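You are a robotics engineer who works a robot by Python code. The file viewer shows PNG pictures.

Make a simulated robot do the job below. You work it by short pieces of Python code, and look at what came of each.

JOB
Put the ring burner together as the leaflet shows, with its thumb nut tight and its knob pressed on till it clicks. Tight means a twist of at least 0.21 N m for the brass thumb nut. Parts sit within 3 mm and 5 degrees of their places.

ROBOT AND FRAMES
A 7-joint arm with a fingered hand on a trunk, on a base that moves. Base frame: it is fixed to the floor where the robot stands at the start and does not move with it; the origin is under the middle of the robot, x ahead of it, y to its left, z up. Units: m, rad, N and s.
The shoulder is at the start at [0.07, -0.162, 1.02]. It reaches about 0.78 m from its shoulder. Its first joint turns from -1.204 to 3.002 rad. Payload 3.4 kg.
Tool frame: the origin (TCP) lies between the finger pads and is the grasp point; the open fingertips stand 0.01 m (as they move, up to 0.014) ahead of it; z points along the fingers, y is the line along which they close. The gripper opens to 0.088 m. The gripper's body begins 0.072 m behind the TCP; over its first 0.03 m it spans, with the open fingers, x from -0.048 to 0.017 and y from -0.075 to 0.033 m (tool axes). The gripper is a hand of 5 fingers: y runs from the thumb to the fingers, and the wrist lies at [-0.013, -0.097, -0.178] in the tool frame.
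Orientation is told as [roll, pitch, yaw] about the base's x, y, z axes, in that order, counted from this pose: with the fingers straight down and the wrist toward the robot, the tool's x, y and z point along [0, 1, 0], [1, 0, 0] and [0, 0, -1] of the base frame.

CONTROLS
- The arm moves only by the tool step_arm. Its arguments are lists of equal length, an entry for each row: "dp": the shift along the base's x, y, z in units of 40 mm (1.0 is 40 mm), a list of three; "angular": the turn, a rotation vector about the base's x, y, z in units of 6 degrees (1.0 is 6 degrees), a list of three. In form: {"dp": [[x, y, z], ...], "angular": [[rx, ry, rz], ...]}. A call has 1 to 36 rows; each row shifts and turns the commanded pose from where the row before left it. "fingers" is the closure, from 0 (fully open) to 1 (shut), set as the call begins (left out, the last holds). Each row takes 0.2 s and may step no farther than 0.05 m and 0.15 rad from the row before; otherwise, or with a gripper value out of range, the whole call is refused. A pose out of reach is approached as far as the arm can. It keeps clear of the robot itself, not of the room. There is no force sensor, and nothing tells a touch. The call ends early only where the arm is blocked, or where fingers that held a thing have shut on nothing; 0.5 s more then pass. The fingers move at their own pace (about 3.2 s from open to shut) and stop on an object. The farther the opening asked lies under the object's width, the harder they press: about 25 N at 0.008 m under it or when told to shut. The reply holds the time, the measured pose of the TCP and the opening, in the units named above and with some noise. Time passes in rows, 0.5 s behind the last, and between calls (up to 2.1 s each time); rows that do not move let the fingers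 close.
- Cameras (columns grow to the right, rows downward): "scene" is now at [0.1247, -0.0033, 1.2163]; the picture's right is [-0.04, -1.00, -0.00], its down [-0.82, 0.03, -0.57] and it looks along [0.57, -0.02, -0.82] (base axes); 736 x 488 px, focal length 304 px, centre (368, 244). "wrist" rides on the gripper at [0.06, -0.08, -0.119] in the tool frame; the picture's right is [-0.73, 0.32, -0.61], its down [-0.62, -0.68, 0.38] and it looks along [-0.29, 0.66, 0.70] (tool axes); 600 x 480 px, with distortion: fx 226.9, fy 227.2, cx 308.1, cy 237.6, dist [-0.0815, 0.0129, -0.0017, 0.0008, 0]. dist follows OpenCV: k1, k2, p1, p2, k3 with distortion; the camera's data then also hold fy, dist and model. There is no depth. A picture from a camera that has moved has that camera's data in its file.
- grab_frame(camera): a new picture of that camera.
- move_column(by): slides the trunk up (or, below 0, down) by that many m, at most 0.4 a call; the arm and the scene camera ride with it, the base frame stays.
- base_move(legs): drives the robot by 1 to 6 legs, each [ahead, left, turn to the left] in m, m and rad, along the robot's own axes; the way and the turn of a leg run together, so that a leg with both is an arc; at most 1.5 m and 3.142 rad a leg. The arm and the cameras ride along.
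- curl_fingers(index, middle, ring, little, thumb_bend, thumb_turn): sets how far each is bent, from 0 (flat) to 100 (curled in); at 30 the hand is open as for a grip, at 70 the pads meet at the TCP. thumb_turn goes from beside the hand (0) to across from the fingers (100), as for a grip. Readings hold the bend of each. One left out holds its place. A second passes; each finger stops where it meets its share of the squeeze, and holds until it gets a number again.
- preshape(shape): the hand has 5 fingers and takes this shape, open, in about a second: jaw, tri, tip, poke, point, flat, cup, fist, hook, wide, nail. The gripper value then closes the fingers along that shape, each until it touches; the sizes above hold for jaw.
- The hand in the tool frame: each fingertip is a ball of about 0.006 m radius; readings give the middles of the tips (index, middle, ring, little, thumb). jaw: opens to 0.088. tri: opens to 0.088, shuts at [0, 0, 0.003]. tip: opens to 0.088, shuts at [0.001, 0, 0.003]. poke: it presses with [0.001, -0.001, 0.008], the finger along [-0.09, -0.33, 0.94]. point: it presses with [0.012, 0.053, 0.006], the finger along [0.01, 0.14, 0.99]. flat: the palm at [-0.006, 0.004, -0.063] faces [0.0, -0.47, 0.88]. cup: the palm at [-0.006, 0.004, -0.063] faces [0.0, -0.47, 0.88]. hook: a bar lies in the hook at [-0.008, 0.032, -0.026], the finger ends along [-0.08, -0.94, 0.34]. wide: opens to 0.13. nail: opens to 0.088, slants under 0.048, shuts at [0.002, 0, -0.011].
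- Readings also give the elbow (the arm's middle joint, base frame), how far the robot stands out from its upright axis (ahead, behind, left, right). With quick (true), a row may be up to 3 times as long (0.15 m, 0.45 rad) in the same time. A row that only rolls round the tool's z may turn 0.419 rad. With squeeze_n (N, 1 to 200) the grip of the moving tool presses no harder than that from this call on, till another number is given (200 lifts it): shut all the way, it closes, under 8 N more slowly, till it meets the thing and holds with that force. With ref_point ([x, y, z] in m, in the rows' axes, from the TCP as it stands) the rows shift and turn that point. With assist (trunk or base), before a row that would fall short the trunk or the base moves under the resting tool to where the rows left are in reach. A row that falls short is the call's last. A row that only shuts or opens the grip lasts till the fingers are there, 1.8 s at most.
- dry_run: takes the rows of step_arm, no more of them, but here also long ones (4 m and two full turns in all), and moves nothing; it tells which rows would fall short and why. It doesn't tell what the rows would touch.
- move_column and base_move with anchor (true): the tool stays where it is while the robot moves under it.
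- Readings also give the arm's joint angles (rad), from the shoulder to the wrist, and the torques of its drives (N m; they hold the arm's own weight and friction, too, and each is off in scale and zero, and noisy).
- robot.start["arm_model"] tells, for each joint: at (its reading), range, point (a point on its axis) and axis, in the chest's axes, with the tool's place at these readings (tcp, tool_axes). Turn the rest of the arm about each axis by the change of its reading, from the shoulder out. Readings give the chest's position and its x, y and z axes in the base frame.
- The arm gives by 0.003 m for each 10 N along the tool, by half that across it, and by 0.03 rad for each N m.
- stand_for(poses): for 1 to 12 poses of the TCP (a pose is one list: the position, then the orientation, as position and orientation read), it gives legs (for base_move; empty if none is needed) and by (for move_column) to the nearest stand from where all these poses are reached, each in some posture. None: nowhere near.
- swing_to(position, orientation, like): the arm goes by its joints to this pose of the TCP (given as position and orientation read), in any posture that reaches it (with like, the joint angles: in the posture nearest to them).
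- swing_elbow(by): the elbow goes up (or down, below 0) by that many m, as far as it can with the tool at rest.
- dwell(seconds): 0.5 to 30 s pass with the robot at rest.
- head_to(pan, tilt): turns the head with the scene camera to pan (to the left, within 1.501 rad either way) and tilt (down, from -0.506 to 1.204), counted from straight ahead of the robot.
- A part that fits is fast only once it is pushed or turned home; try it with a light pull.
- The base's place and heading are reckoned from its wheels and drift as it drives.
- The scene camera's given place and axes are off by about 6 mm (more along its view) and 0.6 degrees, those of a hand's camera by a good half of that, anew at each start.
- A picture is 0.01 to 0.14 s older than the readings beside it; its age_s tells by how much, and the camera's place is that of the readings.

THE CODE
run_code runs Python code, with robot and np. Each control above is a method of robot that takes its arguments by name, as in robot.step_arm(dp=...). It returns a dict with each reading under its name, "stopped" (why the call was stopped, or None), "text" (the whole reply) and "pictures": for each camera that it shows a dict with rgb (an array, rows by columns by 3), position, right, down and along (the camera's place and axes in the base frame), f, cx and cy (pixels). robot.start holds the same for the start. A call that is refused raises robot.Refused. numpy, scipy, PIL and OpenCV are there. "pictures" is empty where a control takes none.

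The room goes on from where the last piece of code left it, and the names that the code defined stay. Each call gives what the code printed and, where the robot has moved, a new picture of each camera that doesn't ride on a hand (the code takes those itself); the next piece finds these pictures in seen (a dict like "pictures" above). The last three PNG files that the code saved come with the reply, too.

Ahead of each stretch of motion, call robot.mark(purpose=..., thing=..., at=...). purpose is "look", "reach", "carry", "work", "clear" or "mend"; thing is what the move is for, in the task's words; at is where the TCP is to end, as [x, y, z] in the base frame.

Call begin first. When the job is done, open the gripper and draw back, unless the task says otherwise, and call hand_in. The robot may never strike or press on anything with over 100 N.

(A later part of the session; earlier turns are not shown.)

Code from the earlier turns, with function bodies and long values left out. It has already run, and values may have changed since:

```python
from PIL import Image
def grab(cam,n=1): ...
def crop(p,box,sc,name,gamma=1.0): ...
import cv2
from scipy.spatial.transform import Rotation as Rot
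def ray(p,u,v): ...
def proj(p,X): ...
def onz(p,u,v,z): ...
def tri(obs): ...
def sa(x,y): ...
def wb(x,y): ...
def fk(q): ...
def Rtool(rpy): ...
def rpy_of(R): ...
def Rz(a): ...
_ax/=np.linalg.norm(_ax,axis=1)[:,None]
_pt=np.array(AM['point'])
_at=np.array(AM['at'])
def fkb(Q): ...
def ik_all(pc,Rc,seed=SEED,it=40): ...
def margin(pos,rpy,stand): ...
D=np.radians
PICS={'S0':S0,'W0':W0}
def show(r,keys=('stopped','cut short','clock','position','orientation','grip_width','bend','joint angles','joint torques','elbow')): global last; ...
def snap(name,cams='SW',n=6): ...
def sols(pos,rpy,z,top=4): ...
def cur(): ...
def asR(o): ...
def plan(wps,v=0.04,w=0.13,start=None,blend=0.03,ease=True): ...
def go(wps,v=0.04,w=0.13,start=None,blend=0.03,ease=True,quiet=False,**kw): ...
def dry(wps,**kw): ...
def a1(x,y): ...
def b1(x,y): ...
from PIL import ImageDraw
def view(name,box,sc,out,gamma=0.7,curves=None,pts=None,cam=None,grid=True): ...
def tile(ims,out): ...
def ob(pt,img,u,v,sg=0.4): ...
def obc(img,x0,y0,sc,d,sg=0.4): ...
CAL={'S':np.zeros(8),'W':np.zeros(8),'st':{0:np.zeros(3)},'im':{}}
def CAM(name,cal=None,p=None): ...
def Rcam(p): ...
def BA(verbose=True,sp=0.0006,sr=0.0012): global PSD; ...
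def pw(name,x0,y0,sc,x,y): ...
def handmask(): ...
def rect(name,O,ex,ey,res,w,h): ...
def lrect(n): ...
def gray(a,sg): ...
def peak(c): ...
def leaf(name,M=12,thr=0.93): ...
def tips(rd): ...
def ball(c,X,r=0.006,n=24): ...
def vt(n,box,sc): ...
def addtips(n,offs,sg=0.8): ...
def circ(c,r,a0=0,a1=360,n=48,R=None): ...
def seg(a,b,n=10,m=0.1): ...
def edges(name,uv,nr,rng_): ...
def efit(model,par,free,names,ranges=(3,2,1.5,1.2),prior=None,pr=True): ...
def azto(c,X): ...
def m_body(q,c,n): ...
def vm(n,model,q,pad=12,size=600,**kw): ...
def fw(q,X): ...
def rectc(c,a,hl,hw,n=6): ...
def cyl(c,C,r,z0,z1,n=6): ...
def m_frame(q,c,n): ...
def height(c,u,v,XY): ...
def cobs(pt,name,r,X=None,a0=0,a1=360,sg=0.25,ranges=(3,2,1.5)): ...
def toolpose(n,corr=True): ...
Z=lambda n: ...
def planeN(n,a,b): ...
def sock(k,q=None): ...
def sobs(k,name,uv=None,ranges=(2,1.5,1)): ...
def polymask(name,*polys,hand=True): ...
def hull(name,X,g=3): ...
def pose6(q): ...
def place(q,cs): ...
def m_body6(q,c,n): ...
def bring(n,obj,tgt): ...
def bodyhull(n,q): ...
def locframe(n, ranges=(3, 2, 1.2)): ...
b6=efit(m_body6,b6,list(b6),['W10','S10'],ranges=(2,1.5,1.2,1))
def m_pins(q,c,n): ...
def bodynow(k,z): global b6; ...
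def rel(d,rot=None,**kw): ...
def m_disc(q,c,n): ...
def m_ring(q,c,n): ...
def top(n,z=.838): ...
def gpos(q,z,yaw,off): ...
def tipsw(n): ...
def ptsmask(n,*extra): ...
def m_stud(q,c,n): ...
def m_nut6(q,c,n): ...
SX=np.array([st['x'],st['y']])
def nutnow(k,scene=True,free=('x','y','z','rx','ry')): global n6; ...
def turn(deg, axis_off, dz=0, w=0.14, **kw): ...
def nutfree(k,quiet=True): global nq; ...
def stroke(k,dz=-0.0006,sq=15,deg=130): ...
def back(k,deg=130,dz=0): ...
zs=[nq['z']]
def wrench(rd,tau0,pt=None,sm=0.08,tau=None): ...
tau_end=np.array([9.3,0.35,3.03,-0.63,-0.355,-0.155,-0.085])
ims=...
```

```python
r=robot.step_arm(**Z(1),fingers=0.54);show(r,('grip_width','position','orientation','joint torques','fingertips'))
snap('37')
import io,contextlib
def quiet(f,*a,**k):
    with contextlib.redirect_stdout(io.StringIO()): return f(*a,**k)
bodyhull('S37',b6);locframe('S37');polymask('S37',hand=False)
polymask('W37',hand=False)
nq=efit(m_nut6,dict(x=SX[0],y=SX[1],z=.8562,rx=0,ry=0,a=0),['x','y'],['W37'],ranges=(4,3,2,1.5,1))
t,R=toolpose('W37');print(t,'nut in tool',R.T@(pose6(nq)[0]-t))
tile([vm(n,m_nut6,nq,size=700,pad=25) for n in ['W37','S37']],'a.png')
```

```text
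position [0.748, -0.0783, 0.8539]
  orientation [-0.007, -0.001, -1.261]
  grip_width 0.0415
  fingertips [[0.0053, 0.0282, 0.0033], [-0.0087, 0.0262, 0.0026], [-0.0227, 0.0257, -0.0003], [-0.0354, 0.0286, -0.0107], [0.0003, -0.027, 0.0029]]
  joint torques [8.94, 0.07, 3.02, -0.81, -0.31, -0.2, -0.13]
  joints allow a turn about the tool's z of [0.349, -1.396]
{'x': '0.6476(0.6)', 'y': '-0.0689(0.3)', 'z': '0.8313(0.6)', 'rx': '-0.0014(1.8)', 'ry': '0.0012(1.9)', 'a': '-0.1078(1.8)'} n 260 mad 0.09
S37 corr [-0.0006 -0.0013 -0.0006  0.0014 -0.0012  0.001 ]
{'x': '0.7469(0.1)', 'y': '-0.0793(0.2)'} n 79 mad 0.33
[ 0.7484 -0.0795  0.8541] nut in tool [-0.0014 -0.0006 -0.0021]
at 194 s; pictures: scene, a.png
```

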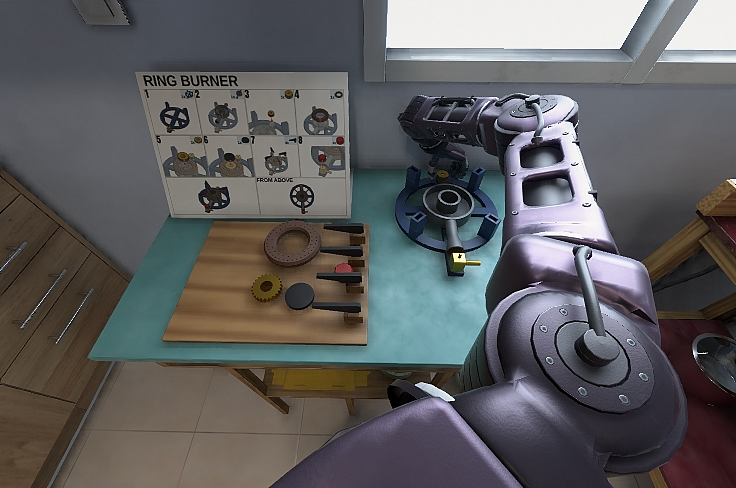

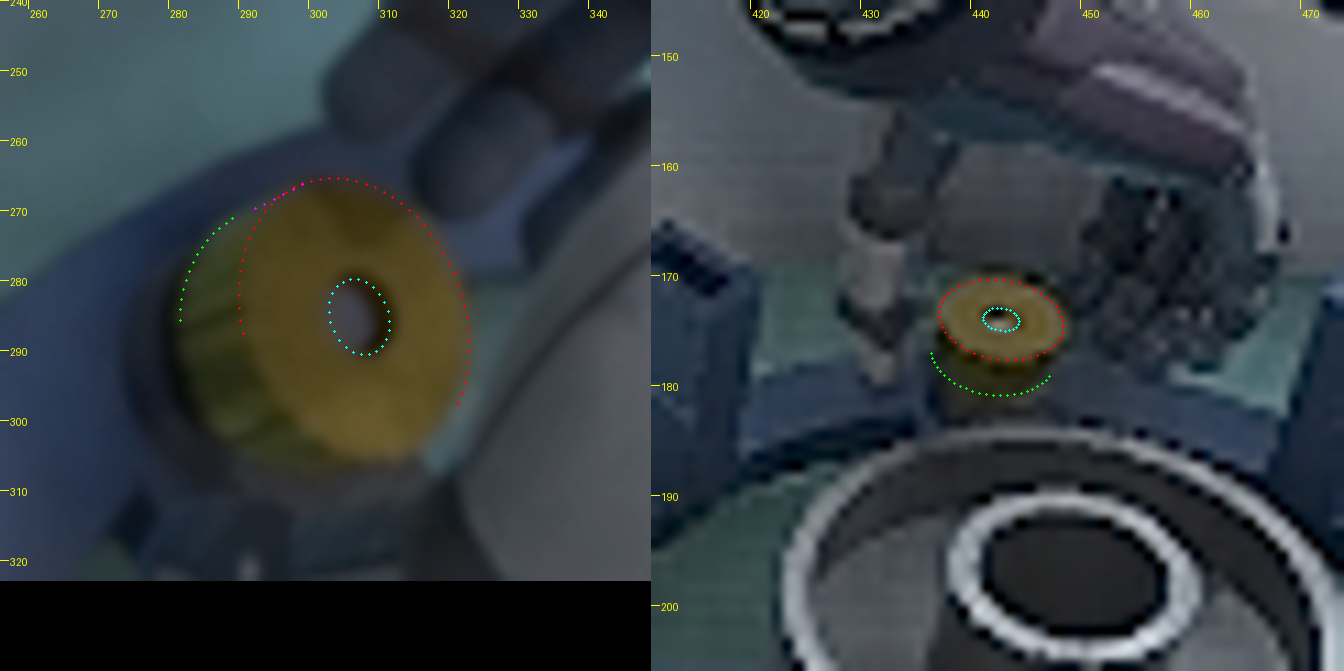

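```python
NT=np.array([0.0,-0.001,-0.003]);C=pose6(nq)[0]
r=go([(C-asR(-27)@NT,-27)],start=(t,R),w=0.14)
o=nutfree('38')
def greg(rd):
    q=np.array(rd['joint angles']);up=np.array(rd['chest axes'])@[0,0,9.81]
    R=np.eye(3);t=np.zeros(3);P=[];A=[];Rs=[]
    for i in range(7):
        P.append(R@_pt[i]+t);A.append(R@_ax[i]);Ri=Rot.from_rotvec(_ax[i]*(q[i]-_at[i])).as_matrix();t=R@(_pt[i]-Ri@_pt[i])+t;R=R@Ri;Rs.append(R)
    Y=np.zeros((7,35))
    for i in range(7):
        u=np.cross(up,A[i])
        for k in range(i,7): Y[i,4*k]=u@(P[k]-P[i]);Y[i,4*k+1:4*k+4]=u@Rs[k]
        Y[i,28+i]=1
    return Y
free=['W0','W1','W2','W3','S4','W5','W13','W14','W15','W16','W17','W19','W24','W25','W26','W27','W29','W30','W31','W37','W38']
rds=[PICS[k]['rd'] for k in free]+[dict(PICS['W37']['rd'],**{'joint torques':tau_end})]*3
sg=np.array([.6,.7,.3,.25,.07,.07,.03])
Y=np.concatenate([greg(x)/sg[:,None] for x in rds]);y=np.concatenate([np.array(x['joint torques'])/sg for x in rds])
GP=np.linalg.solve(Y.T@Y+np.diag([1,25,25,25]*7+[1]*7),Y.T@y)
res=(y-Y@GP).reshape(-1,7)*sg;print(res.std(0),res[-5:])
def wr(rd=None,**k): rd=rd or last;return wrench(rd,greg(rd)@GP,**k)
w=wr(sm=0.05)
```

```text
clock 195.9
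  position [0.7481, -0.0784, 0.8537]
  orientation [0.008, -0.005, -0.467]
  grip_width 0.0414
  bend [51.0, 51.0, 52.0, 51.0, 51.0, 100.0]
  joint angles [1.518, 1.363, -1.936, 1.36, 0.937, -0.932, 1.426]
  joint torques [6.53, 0.76, 4.19, 0.04, -0.25, 0.21, -0.12]
  elbow [0.4385, -0.1537, 1.1338]
  joints allow a turn about the tool's z of [1.222, -0.524]
{'x': '0.7475(0.2)', 'y': '-0.0798(0.2)', 'z': '0.8580(0.4)'} n 111 mad 0.27
tool [ 0.7492 -0.0788  0.8539] [ 0.0069 -0.0025 -0.4672] nut in tool [-0.0016 -0.001  -0.0041]
[0.3235 0.3133 0.1395 0.1607 0.0571 0.0515 0.0279] [[-0.3974 -0.5364 -0.0055 -0.1953  0.0451 -0.0241 -0.0536]
 [-0.4484  0.2312  0.0414  0.1936  0.0292  0.1073 -0.0395]
 [-0.0374 -0.2564  0.0045 -0.0153  0.0001  0.0209 -0.0086]
 [-0.0374 -0.2564  0.0045 -0.0153  0.0001  0.0209 -0.0086]
 [-0.0374 -0.2564  0.0045 -0.0153  0.0001  0.0209 -0.0086]]
  hand exerts F [ 0.2  0.3 -0.6] M [ 0.005 -0.002  0.062] sd [0.85 0.39 1.15 0.05 0.05 0.04]
at 196 s; pictures: scene
```

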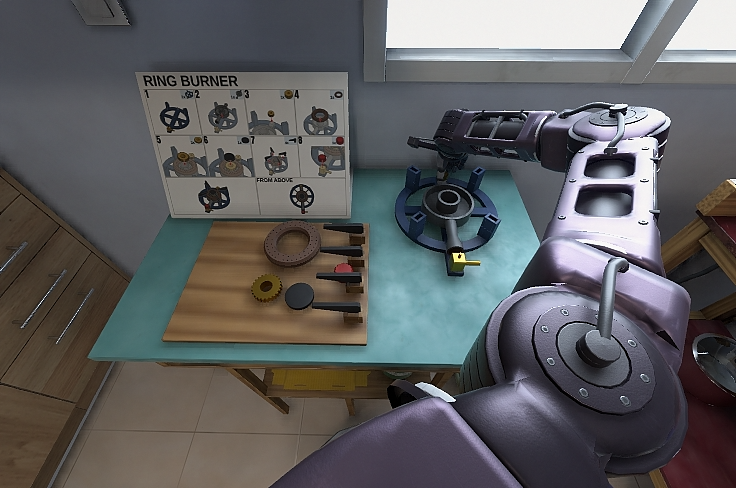

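```python
nq=efit(m_nut6,dict(x=SX[0],y=SX[1],z=.8563,rx=0,ry=0,a=0),['x','y'],['W38'],ranges=(3,2,1.5,1))
t,R=toolpose('W38');o=R.T@(pose6(nq)[0]-t);print('nut in tool',o)
d=R@np.array([o[0],0,0])
r=robot.step_arm(dp=[(d/0.04).tolist()]+[[0,0,0]]*4,angular=[[0,0,0]]*5,fingers=1.0,squeeze_n=24);show(r,('grip_width','fingertips','joint torques'));w=wr(sm=.05)
snap('39_0','W');ims=[view('W39_0',(270,250,340,320),5,None)]
for i in range(1,5):
    r=turn(-6,NT,w=0.06);print(last['fingertips']);w=wr(sm=.05);snap('39_%d'%i,'W');ims.append(view('W39_%d'%i,(270,250,340,320),5,None))
    if w[5]<-0.35 or np.linalg.norm(w[:3])>14 or r['stopped']: break
tile(ims,'a.png')
```

```text
{'x': '0.7471(0.1)', 'y': '-0.0787(0.1)'} n 82 mad 0.2
nut in tool [-0.0008 -0.0019 -0.0024]
  grip_width 0.0165
  fingertips [[0.0062, 0.0163, 0.0025], [-0.01, 0.0128, 0.0031], [-0.0233, 0.0101, -0.0007], [-0.0364, 0.0123, -0.0094], [0.0007, -0.016, 0.0022]]
  joint torques [7.6, 0.92, 4.54, -1.49, -0.89, 0.34, -0.09]
  joints allow a turn about the tool's z of [1.222, -0.524]
  hand exerts F [ 4.8 -1.8 -0.7] M [0.004 0.003 0.087] sd [0.85 0.39 1.15 0.05 0.05 0.04]
  clock 198.8
  position [0.7483, -0.079, 0.8537]
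  orientation [0.002, -0.005, -0.568]
  grip_width 0.0159
  joint torques [8.26, -0.15, 4.11, -1.53, -0.71, 0.12, -0.04]
  joints allow a turn about the tool's z of [1.047, -0.698]
[[0.0062, 0.0163, 0.0025], [-0.01, 0.0128, 0.0031], [-0.0233, 0.0101, -0.0007], [-0.0364, 0.0123, -0.0094], [-0.0007, -0.0164, 0.0013]]
  hand exerts F [ 3.1 -1.5 -0.3] M [ 0.007  0.01  -0.   ] sd [0.8  0.4  1.12 0.05 0.05 0.04]
  clock 199.7
  position [0.7486, -0.0787, 0.8539]
  orientation [0.001, 0.0, -0.672]
  grip_width 0.0159
  joint torques [8.31, 0.16, 4.41, -1.55, -0.92, -0.1, 0.01]
  joints allow a turn about the tool's z of [1.047, -0.873]
[[0.0062, 0.0163, 0.0025], [-0.01, 0.0128, 0.0031], [-0.0233, 0.0101, -0.0007], [-0.0364, 0.0123, -0.0094], [-0.0025, -0.0159, 0.0016]]
  hand exerts F [ 2.4 -2.   1.8] M [-0.008  0.    -0.061] sd [0.74 0.41 1.08 0.05 0.05 0.04]
  clock 200.6
  position [0.7487, -0.0786, 0.8536]
  orientation [0.003, 0.002, -0.774]
  grip_width 0.0161
  joint torques [8.02, 0.53, 3.65, -1.34, -0.73, -0.2, 0.08]
  joints allow a turn about the tool's z of [0.873, -0.873]
[[0.0067, 0.0148, 0.0032], [-0.0088, 0.0138, 0.0036], [-0.0233, 0.0101, -0.0007], [-0.0364, 0.0123, -0.0094], [-0.0037, -0.0163, 0.0018]]
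  hand exerts F [ 2.1 -1.9 -0. ] M [-0.009 -0.004 -0.158] sd [0.69 0.42 1.04 0.05 0.05 0.04]
  clock 201.4
  position [0.748, -0.0792, 0.8538]
  orientation [0.004, 0.001, -0.881]
  grip_width 0.0155
  joint torques [9.09, 0.35, 4.49, -1.96, -0.95, -0.06, 0.27]
  joints allow a turn about the tool's z of [0.698, -1.047]
[[0.0076, 0.0153, 0.0033], [-0.0096, 0.0127, 0.0034], [-0.0233, 0.0101, -0.0007], [-0.0364, 0.0123, -0.0094], [-0.0039, -0.0148, 0.0025]]
  hand exerts F [ 3.8 -1.5  1.7] M [-0.001  0.005 -0.314] sd [0.65 0.44 1.01 0.05 0.05 0.04]
at 201 s; pictures: scene, a.png
```

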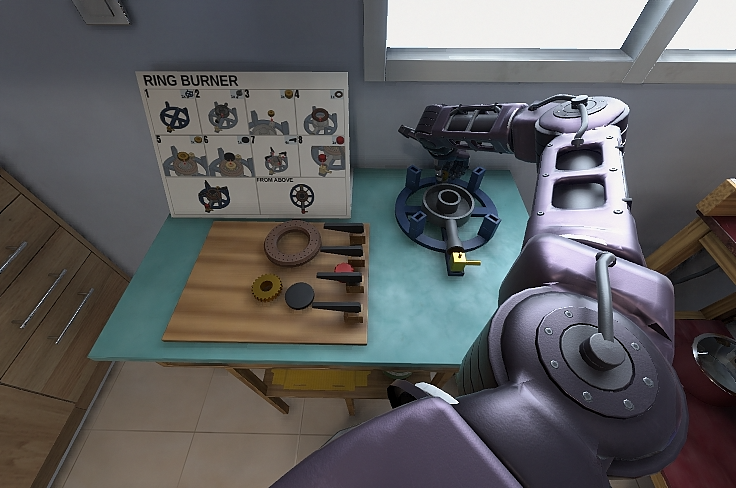

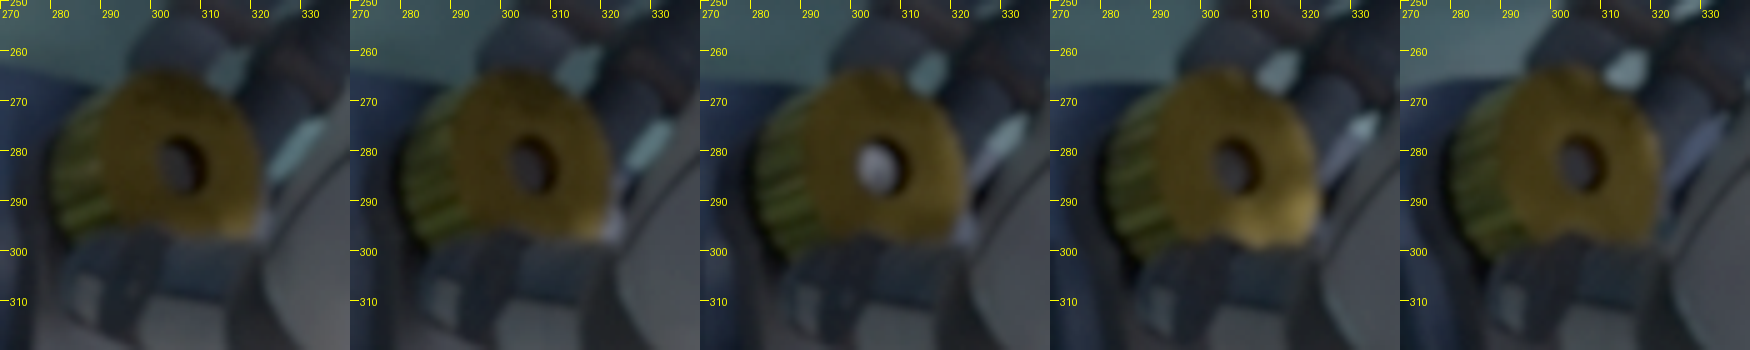

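```python
r=turn(-5,NT,w=0.05);print(last['fingertips']);w=wr(sm=.05);snap('39_5','W')
def knurl(n):
    polymask(n,hand=False)
    q=efit(m_nut6,dict(x=SX[0],y=SX[1],z=.8563,rx=0,ry=0,a=0),['x','y'],[n],ranges=(3,2,1.5,1),pr=False)
    A,Zz=np.meshgrid(D(np.linspace(30,190,960)),np.linspace(-.001,-.0095,60))
    X=np.stack([q['x']+.0137*np.cos(A),q['y']+.0137*np.sin(A),q['z']+Zz],-1).reshape(-1,3)
    uv=(proj(CAM(n),X)-0.5).reshape(60,960,2).astype(np.float32)
    g=cv2.remap(PICS[n]['rgb'][...,1].astype(np.float32),uv[...,0],uv[...,1],cv2.INTER_CUBIC)
    g=g/cv2.GaussianBlur(g,(0,0),40);return np.clip(128+(g-1)*600,0,255).astype(np.uint8)
Image.fromarray(np.concatenate([np.pad(knurl(n),((0,6),(0,0))) for n in ['W37','W38']+['W39_%d'%i for i in range(6)]])).save('a.png')
```

```text
clock 202.4
  position [0.7474, -0.0796, 0.853]
  orientation [0.003, 0.001, -0.967]
  grip_width 0.015
  joint torques [10.38, 0.39, 4.62, -0.92, -0.77, 0.17, 0.38]
  joints allow a turn about the tool's z of [0.698, -1.047]
[[0.0051, 0.0149, 0.0027], [-0.0096, 0.0127, 0.0034], [-0.0233, 0.0101, -0.0007], [-0.0364, 0.0123, -0.0094], [-0.0039, -0.016, 0.0016]]
  hand exerts F [3.5 0.6 2.3] M [-0.006 -0.012 -0.407] sd [0.61 0.45 0.99 0.05 0.05 0.04]
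at 202 s; pictures: scene, a.png
```

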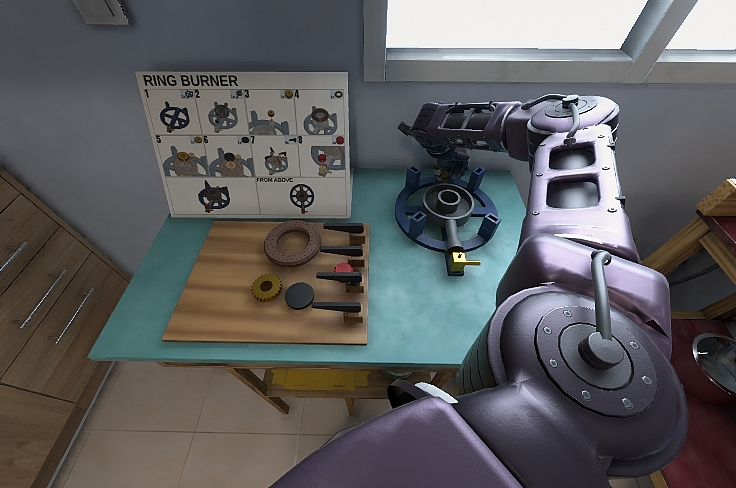

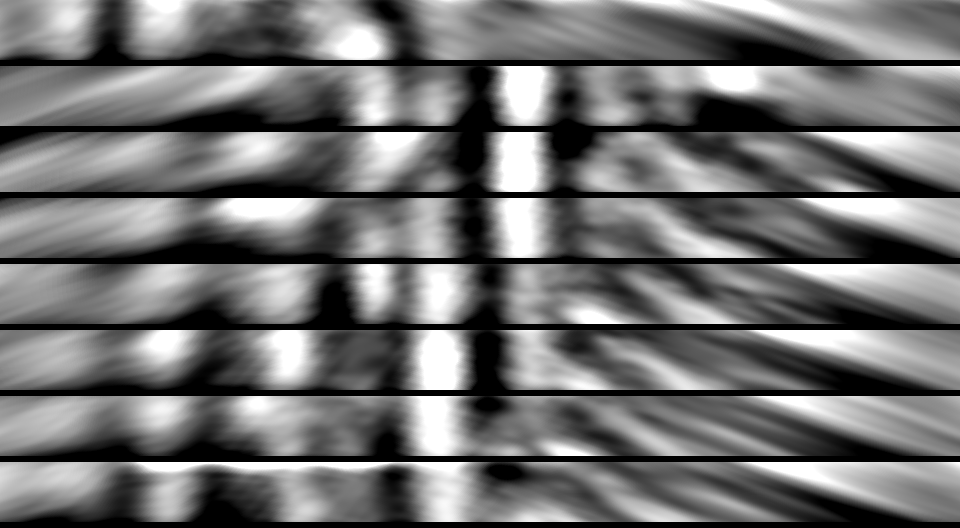

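```python
def m_ring(q,c,n):
    C=np.array([q['x'],q['y'],0]);z=lambda h:C+[0,0,h];a=azto(c,C)
    return [circ(z(q['zt']),q['r2'],n=64),circ(z(q['zt']),q['r1']),circ(z(q['zb']),q['R'],a-75,a+75,30),circ(z(q['zm']),q['R'],a-75,a+75,30),circ(z(q['zi']),q['ri'],a+120,a+240,20),circ(z(q['zm']),q['ri'],a+110,a+250,20)]
ring=dict(x=.5684,y=.2823,zt=.847,r2=.054,r1=.038,zb=.835,zm=.843,R=.058,zi=.835,ri=.034)
ring=efit(m_ring,ring,list(ring),['S0','S1','S3','S9','S13','S19','W14','W15','W2','W5'],ranges=(1.5,1.2,1))
tile([vm(n,m_ring,ring,size=640) for n in ['S1','W14','W5']],'a.png')
for k in ['W9','W10','W11']: wr(PICS[k]['rd'],sm=.3)
bodyhull('S38',b6);quiet(locframe,'S38');polymask('S38',hand=False);efit(m_ring,ring,['x','y'],['S38'],ranges=(1.5,1.2,1))
view('W14',(360,310,470,470),7,'b.png',0.8)
```

```text
{'x': '0.5670(0.1)', 'y': '0.2820(0.0)', 'zt': '0.8501(0.1)', 'r2': '0.0561(0.1)', 'r1': '0.0378(0.1)', 'zb': '0.8364(0.2)', 'zm': '0.8444(0.2)', 'R': '0.0601(0.1)', 'zi': '0.8350(0.3)', 'ri': '0.0345(0.2)'} n 1521 mad 0.13
  hand exerts F [0.3 0.4 6.7] M [-0.068  0.165 -0.033] sd [1.42 1.12 1.07 0.2  0.22 0.12]
  hand exerts F [ 0.7 -0.2  5.6] M [0.082 0.121 0.126] sd [1.41 1.11 1.13 0.21 0.22 0.11]
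  hand exerts F [-0.1  0.7  6. ] M [-0.106 -0.023 -0.038] sd [1.44 1.12 1.21 0.21 0.22 0.11]
{'x': '0.5670(0.2)', 'y': '0.2817(0.2)'} n 209 mad 0.13
at 202 s; pictures: a.png, b.png
```

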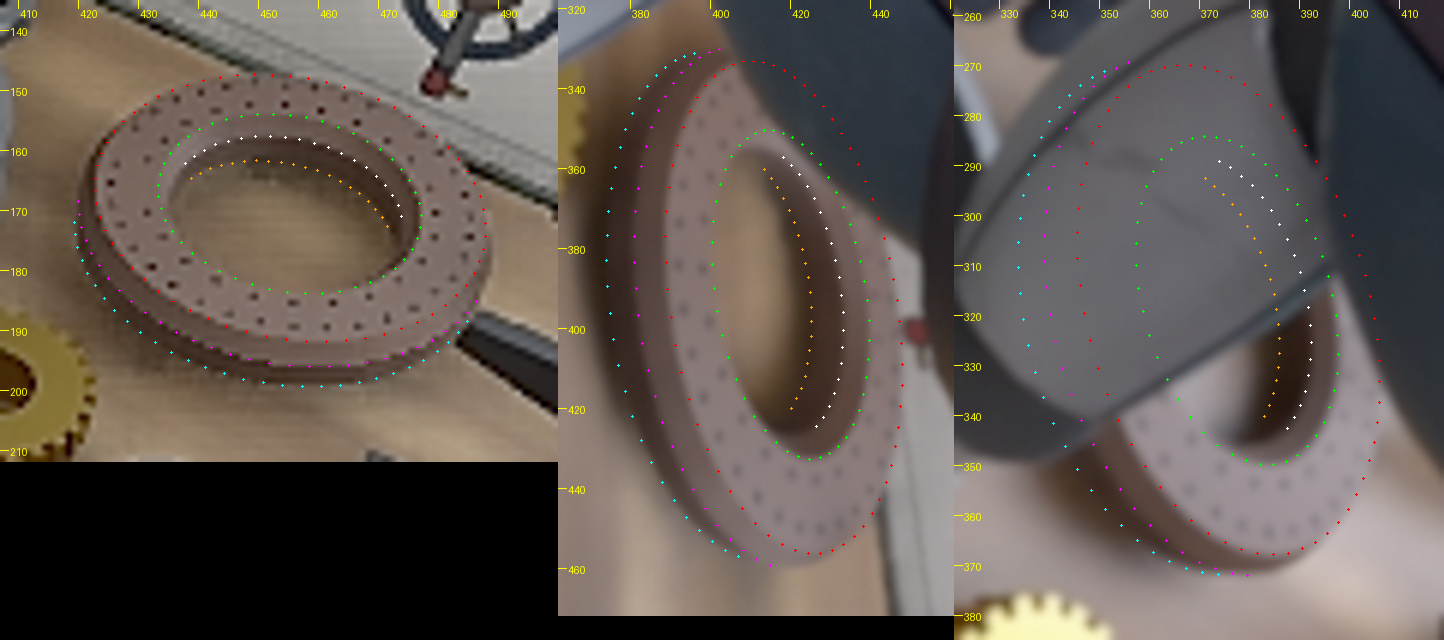

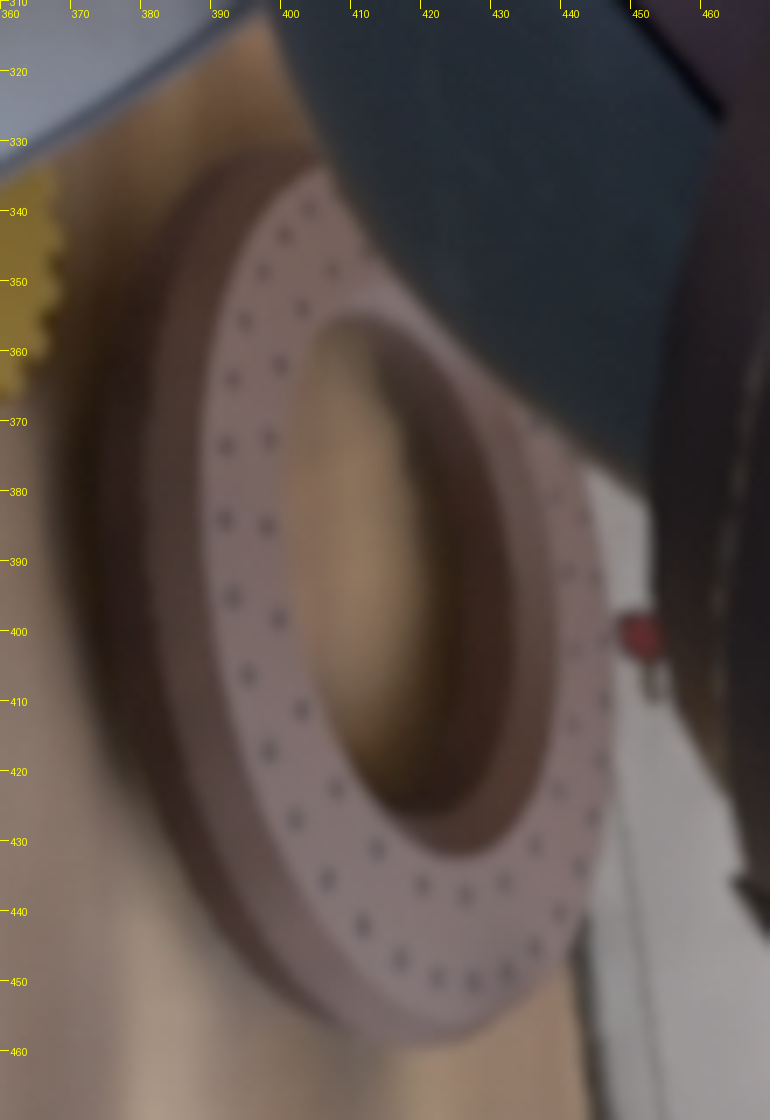

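```python
t,R=cur();ry=17
wps=[(t+[-0.003,0,0.065],None),([0.60,0.03,0.94],-15),([ring['x']-.002,ring['y']-.02,0.915],ry),([ring['x']-.002,ring['y']+.004,0.885],ry)]
rr=dry(wps,v=0.035)
if 'every row' in rr['text']:
    robot.mark(purpose='clear',thing='thumb nut',at=(t+[0,0,0.065]).round(4).tolist())
    r=robot.step_arm(**Z(1),fingers=0.54);show(r,('grip_width','joint torques'));w=wr(sm=.05)
    robot.mark(purpose='reach',thing='flame ring',at=[ring['x'],ring['y'],0.832])
    r=go(wps,v=0.035,blend=0.02)
    if not r['stopped']:
        r=robot.preshape(shape='wide');show(r,('grip_width','fingertips','bend'))
    snap('40')
    view('W40',(100,130,480,480),3,'a.png',curves=m_ring(ring,CAM('W40'),'')+[ball(CAM('W40'),X) for X in tipsw('W40')])
    tile([view('S40',(230,150,370,290),6,None),view('S40',(380,140,520,280),6,None)],'b.png')
```

```text
17 would fall short: row 7 (row 7: joint 3, 6 at its end (1 is at the shoulder); short by 0.011 m and 0.035 rad; another posture of the arm reaches the last pose; with assist the robot looks for a place from which the rows are in reach)
fingertips at the last pose, as now bent (base frame): [[0.579, 0.295, 0.883], [0.581, 0.28, 0.883], [0.582, 0.267, 0.886], [0.587, 0.255, 0.896], [0.551, 0.278, 0.884]]
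at 202 s; pictures: scene
```

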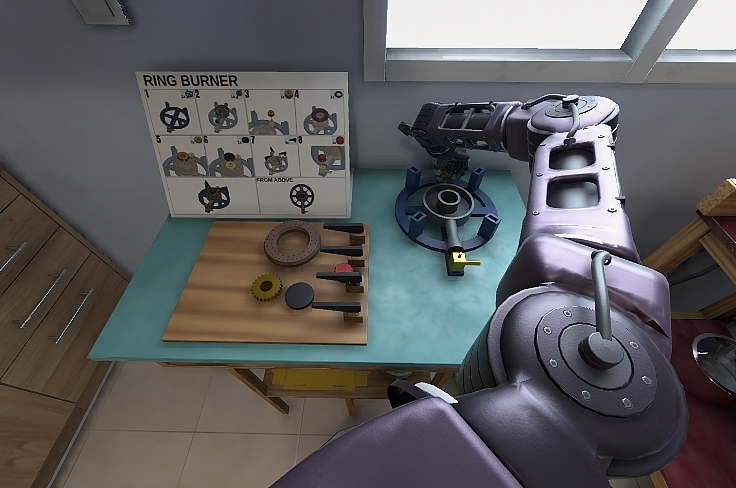

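```python
wps=[(t+[-0.002,0,0.06],-30),([0.60,0.04,0.935],14),([ring['x']-.002,ring['y']-.02,0.915],ry),([ring['x']-.002,ring['y']+.004,0.885],ry)]
rr=dry(wps,v=0.035)
if 'every row' in rr['text']:
    robot.mark(purpose='clear',thing='thumb nut',at=(t+[0,0,0.06]).round(4).tolist())
    r=robot.step_arm(**Z(1),fingers=0.54);show(r,('grip_width','joint torques'));w=wr(sm=.05)
    robot.mark(purpose='reach',thing='flame ring',at=[ring['x'],ring['y'],0.832])
    r=go(wps,v=0.035,blend=0.02)
    if not r['stopped']:
        r=robot.preshape(shape='wide');show(r,('grip_width','fingertips','bend'))
    snap('40')
    view('W40',(100,130,480,480),3,'a.png',curves=m_ring(ring,CAM('W40'),'')+[ball(CAM('W40'),X) for X in tipsw('W40')])
    tile([view('S40',(230,150,370,290),6,None),view('S40',(380,140,520,280),6,None)],'b.png')
```

```text
19 every row is in reach
fingertips at the last pose, as now bent (base frame): [[0.579, 0.295, 0.883], [0.581, 0.28, 0.883], [0.582, 0.267, 0.886], [0.588, 0.255, 0.896], [0.552, 0.278, 0.884]]
  grip_width 0.0405
  joint torques [8.51, 0.49, 3.63, -0.74, -0.32, 0.0, -0.11]
  joints allow a turn about the tool's z of [0.698, -1.047]
  hand exerts F [ 0.5 -0.1 -0.6] M [0.018 0.011 0.04 ] sd [0.61 0.46 0.99 0.05 0.05 0.04]
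  clock 208.0
  position [0.5655, 0.2857, 0.8836]
  orientation [-0.001, -0.007, 0.292]
  grip_width 0.0405
  bend [52.0, 52.0, 52.0, 52.0, 50.0, 100.0]
  joint angles [1.613, 0.819, -1.955, 2.004, 0.757, -1.276, 1.735]
  joint torques [10.19, -0.15, 4.51, 0.46, -0.29, 0.05, -0.12]
  elbow [0.5041, -0.0012, 1.1469]
  joints allow a turn about the tool's z of [1.571, -0.873]
  grip_width 0.1288
  bend [14.0, 16.0, 17.0, 6.0, 1.0, 100.0]
  fingertips [[0.0051, 0.0699, -0.0124], [-0.0086, 0.0694, -0.0112], [-0.0227, 0.0658, -0.0108], [-0.0382, 0.0607, -0.0265], [0.0003, -0.0689, -0.0122]]
at 209 s; pictures: scene, a.png, b.png
```

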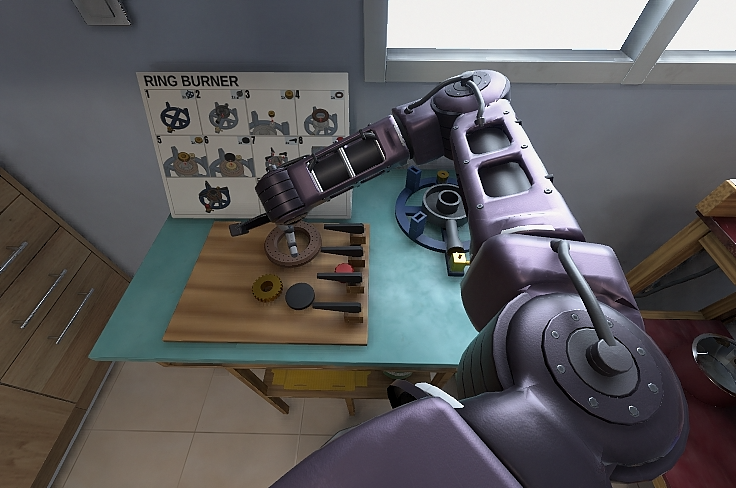

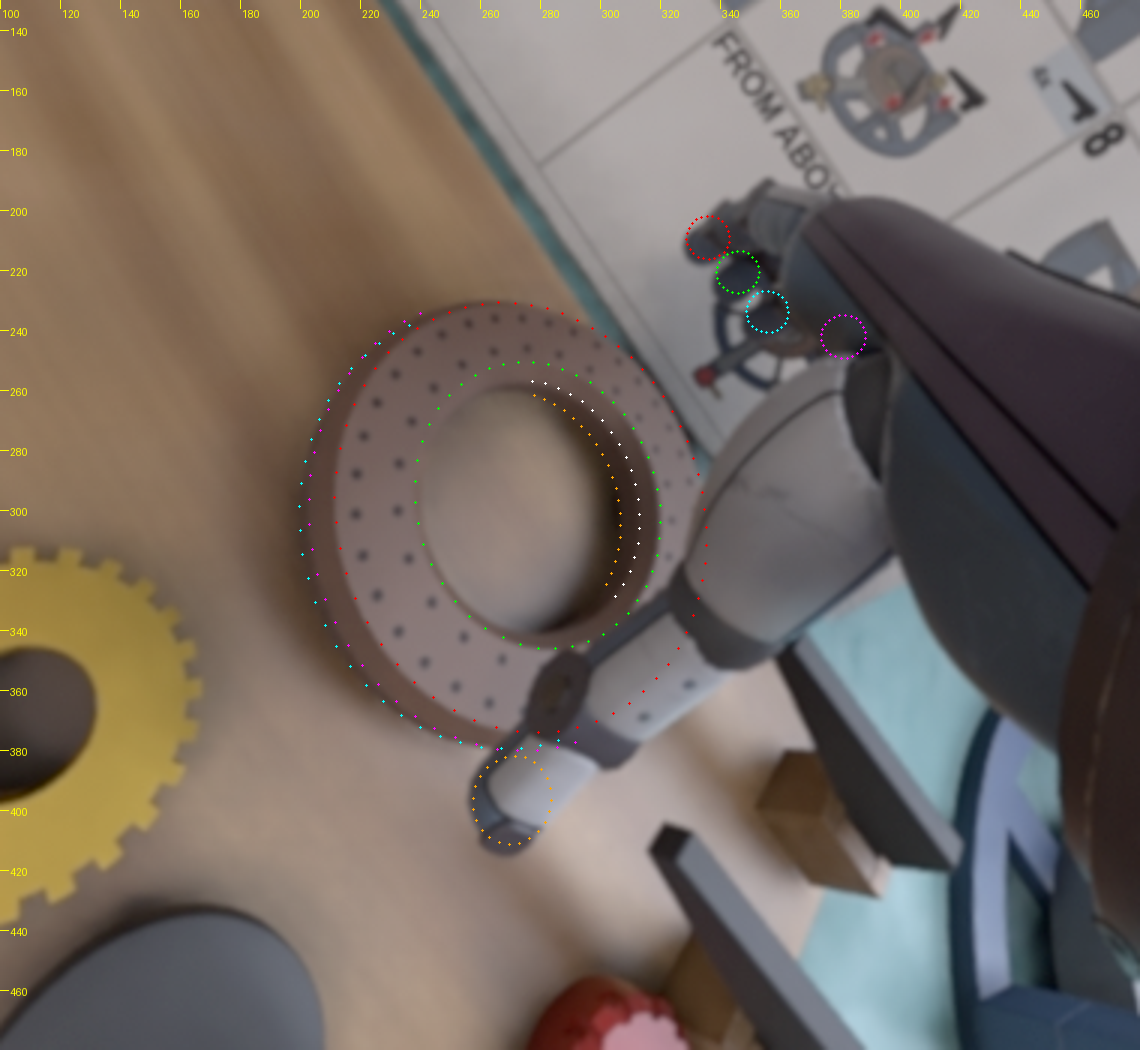

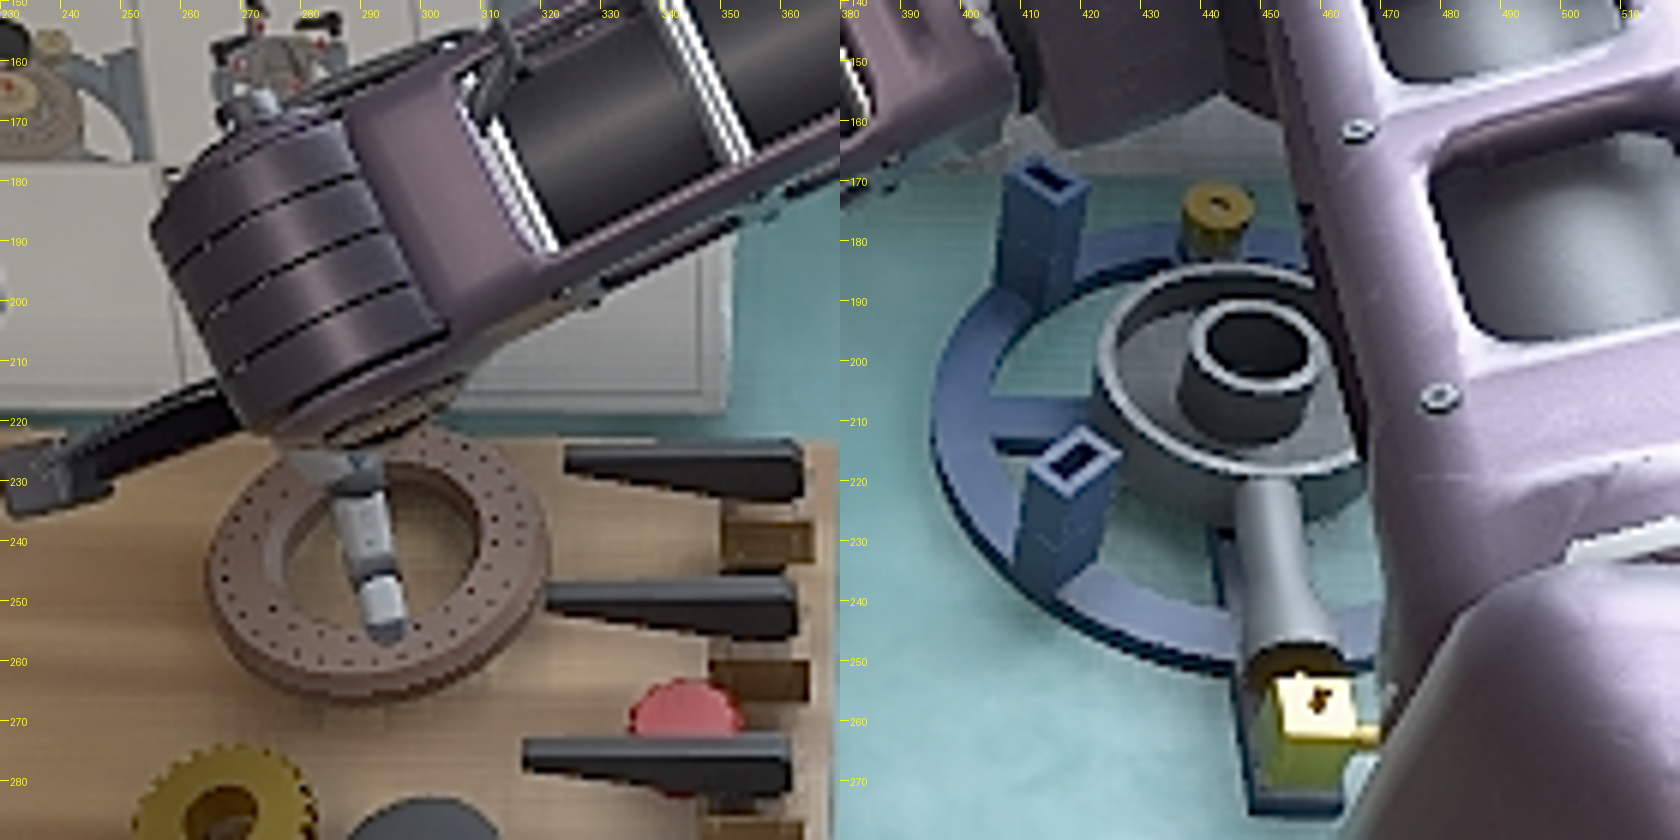

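```python
def intool(n,u,v,x,nt=None):
    t,R=toolpose(nt or n);o,d=ray(CAM(n),u,v);o=R.T@(o-t);d=R.T@d;return o+d*(x-o[0])/d[0]
for x in (0.004,0.007,0.009): print('thumb IP',intool('W40',287,361,x),' jaw open',intool('W2',283,342,x),' nut',intool('W14',289,323,x))
leaf('S40');cobs('crown','S40',.0116,ranges=(1.5,1));[sobs(k,'S40',None,(1.5,1)) for k in('sFL','sNL')]
polymask('W40',[(325,200),(355,185),(400,190),(520,243),(600,218),(600,480),(455,480),(450,385),(395,330),(350,360),(275,420),(252,410),(256,385),(320,320),(340,270),(345,240)],hand=False)
leaf('W40');cobs('crown','W40',.0116,ranges=(4,3,2,1.5))
quiet(BA,False,sp=.0007,sr=.002);print(CAL['im']['W40'])
t,R=toolpose('W40')
X=tri([(CAM('W40'),295,371),(CAM('S40'),292.8,245.3)]);print('IP',R.T@(X[0]-t),X[1])
X=tri([(CAM('W40'),337,335),(CAM('S40'),289.3,229.8)]);print('MCP',R.T@(X[0]-t),X[1])
tile([view('W40',(320,180,400,260),10,None,0.5,curves=[ball(CAM('W40'),X) for X in tipsw('W40')]),view('W40',(245,310,365,430),7,None,0.5,curves=[ball(CAM('W40'),X) for X in tipsw('W40')])],'a.png')
```

```text
thumb IP [ 0.004  -0.0538 -0.021 ]  jaw open [ 0.004  -0.0438 -0.0101]  nut [ 0.004  -0.0324 -0.0082]
thumb IP [ 0.007  -0.0552 -0.0261]  jaw open [ 0.007  -0.0456 -0.0158]  nut [ 0.007  -0.0349 -0.0141]
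thumb IP [ 0.009  -0.056  -0.0296]  jaw open [ 0.009  -0.0469 -0.0196]  nut [ 0.009  -0.0365 -0.0179]
S40 [('1', 1.0), ('3', 1.0), ('4', 1.0), ('6', 1.0), ('7', 1.0), ('8', 1.0), ('10', 0.99), ('11', 1.0), ('12', 0.99), ('13', 0.93), ('14', 0.99), ('15', 0.99), ('16', 0.99), ('17', 0.99)]
crown S40 [0.4601 0.322  0.0117]
sFL S40 [ 0.7323 -0.0012  0.0092  0.0042  0.0144  0.0098]
sNL S40 [0.5805 0.0153 0.0096 0.0044 0.0144 0.0093]
W40 [('1', 1.0), ('3', 1.0), ('7', 0.99), ('8', 0.99), ('12', 0.99), ('16', 0.99)]
crown W40 [0.46   0.322  0.0117]
[-0.      0.0001  0.0002 -0.0004 -0.0005  0.    ]
IP [-0.002  -0.0559 -0.021 ] [0.0001, 0.0001]
MCP [-0.0038 -0.038  -0.0431] [0.0014, 0.0014]
at 209 s; pictures: a.png
```

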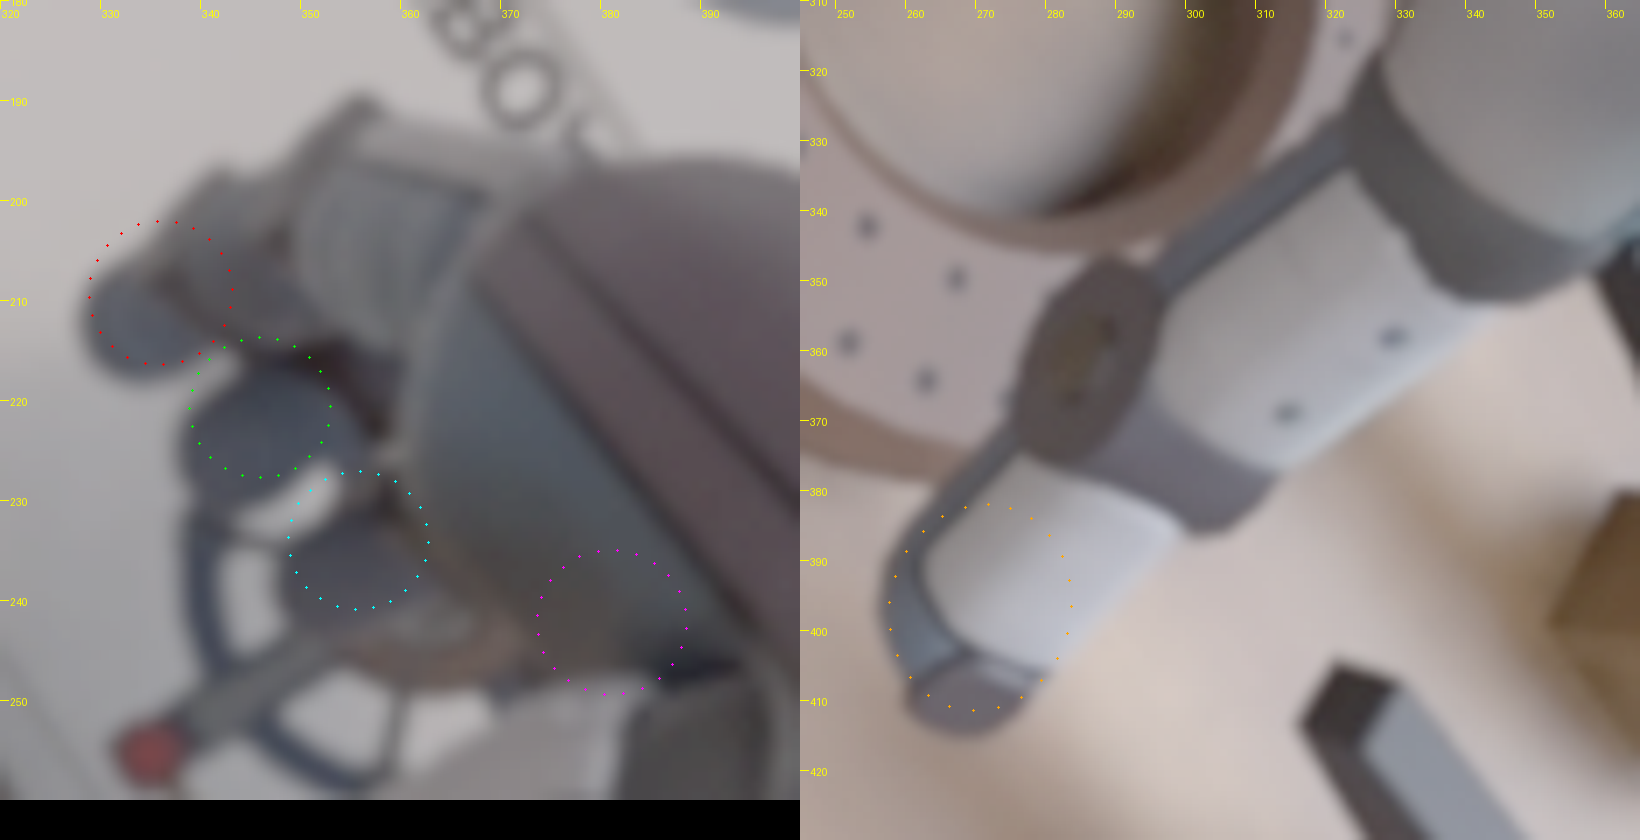

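```python
def side(n,nt,x):
    t,R=toolpose(nt);a=rect(n,t+R@[x,0.10,-0.11],-R[:,1],R[:,2],0.0002,850,650)[0]
    im=Image.fromarray((255*(a/255.)**0.5).astype(np.uint8));d=ImageDraw.Draw(im)
    for y in np.arange(-.06,.101,.02): d.line([((.1-y)/.0002,0),((.1-y)/.0002,10)],fill='yellow');d.text(((.1-y)/.0002+2,10),'%.0f'%(y*1e3),fill='yellow')
    for z in np.arange(-.1,.021,.02): d.line([(0,(z+.11)/.0002),(10,(z+.11)/.0002)],fill='yellow');d.text((12,(z+.11)/.0002),'%.0f'%(z*1e3),fill='yellow')
    return im
tile([side('S19','W19',.012),side('S24','W24',.012)],'a.png')
tile([side('S2','W2',-.036),side('S37','W37',-.036)],'b.png')
tile([side('W2','W2',.008),side('W40','W40',.008)],'c.png')
```

```text
at 209 s; pictures: a.png, b.png, c.png
```

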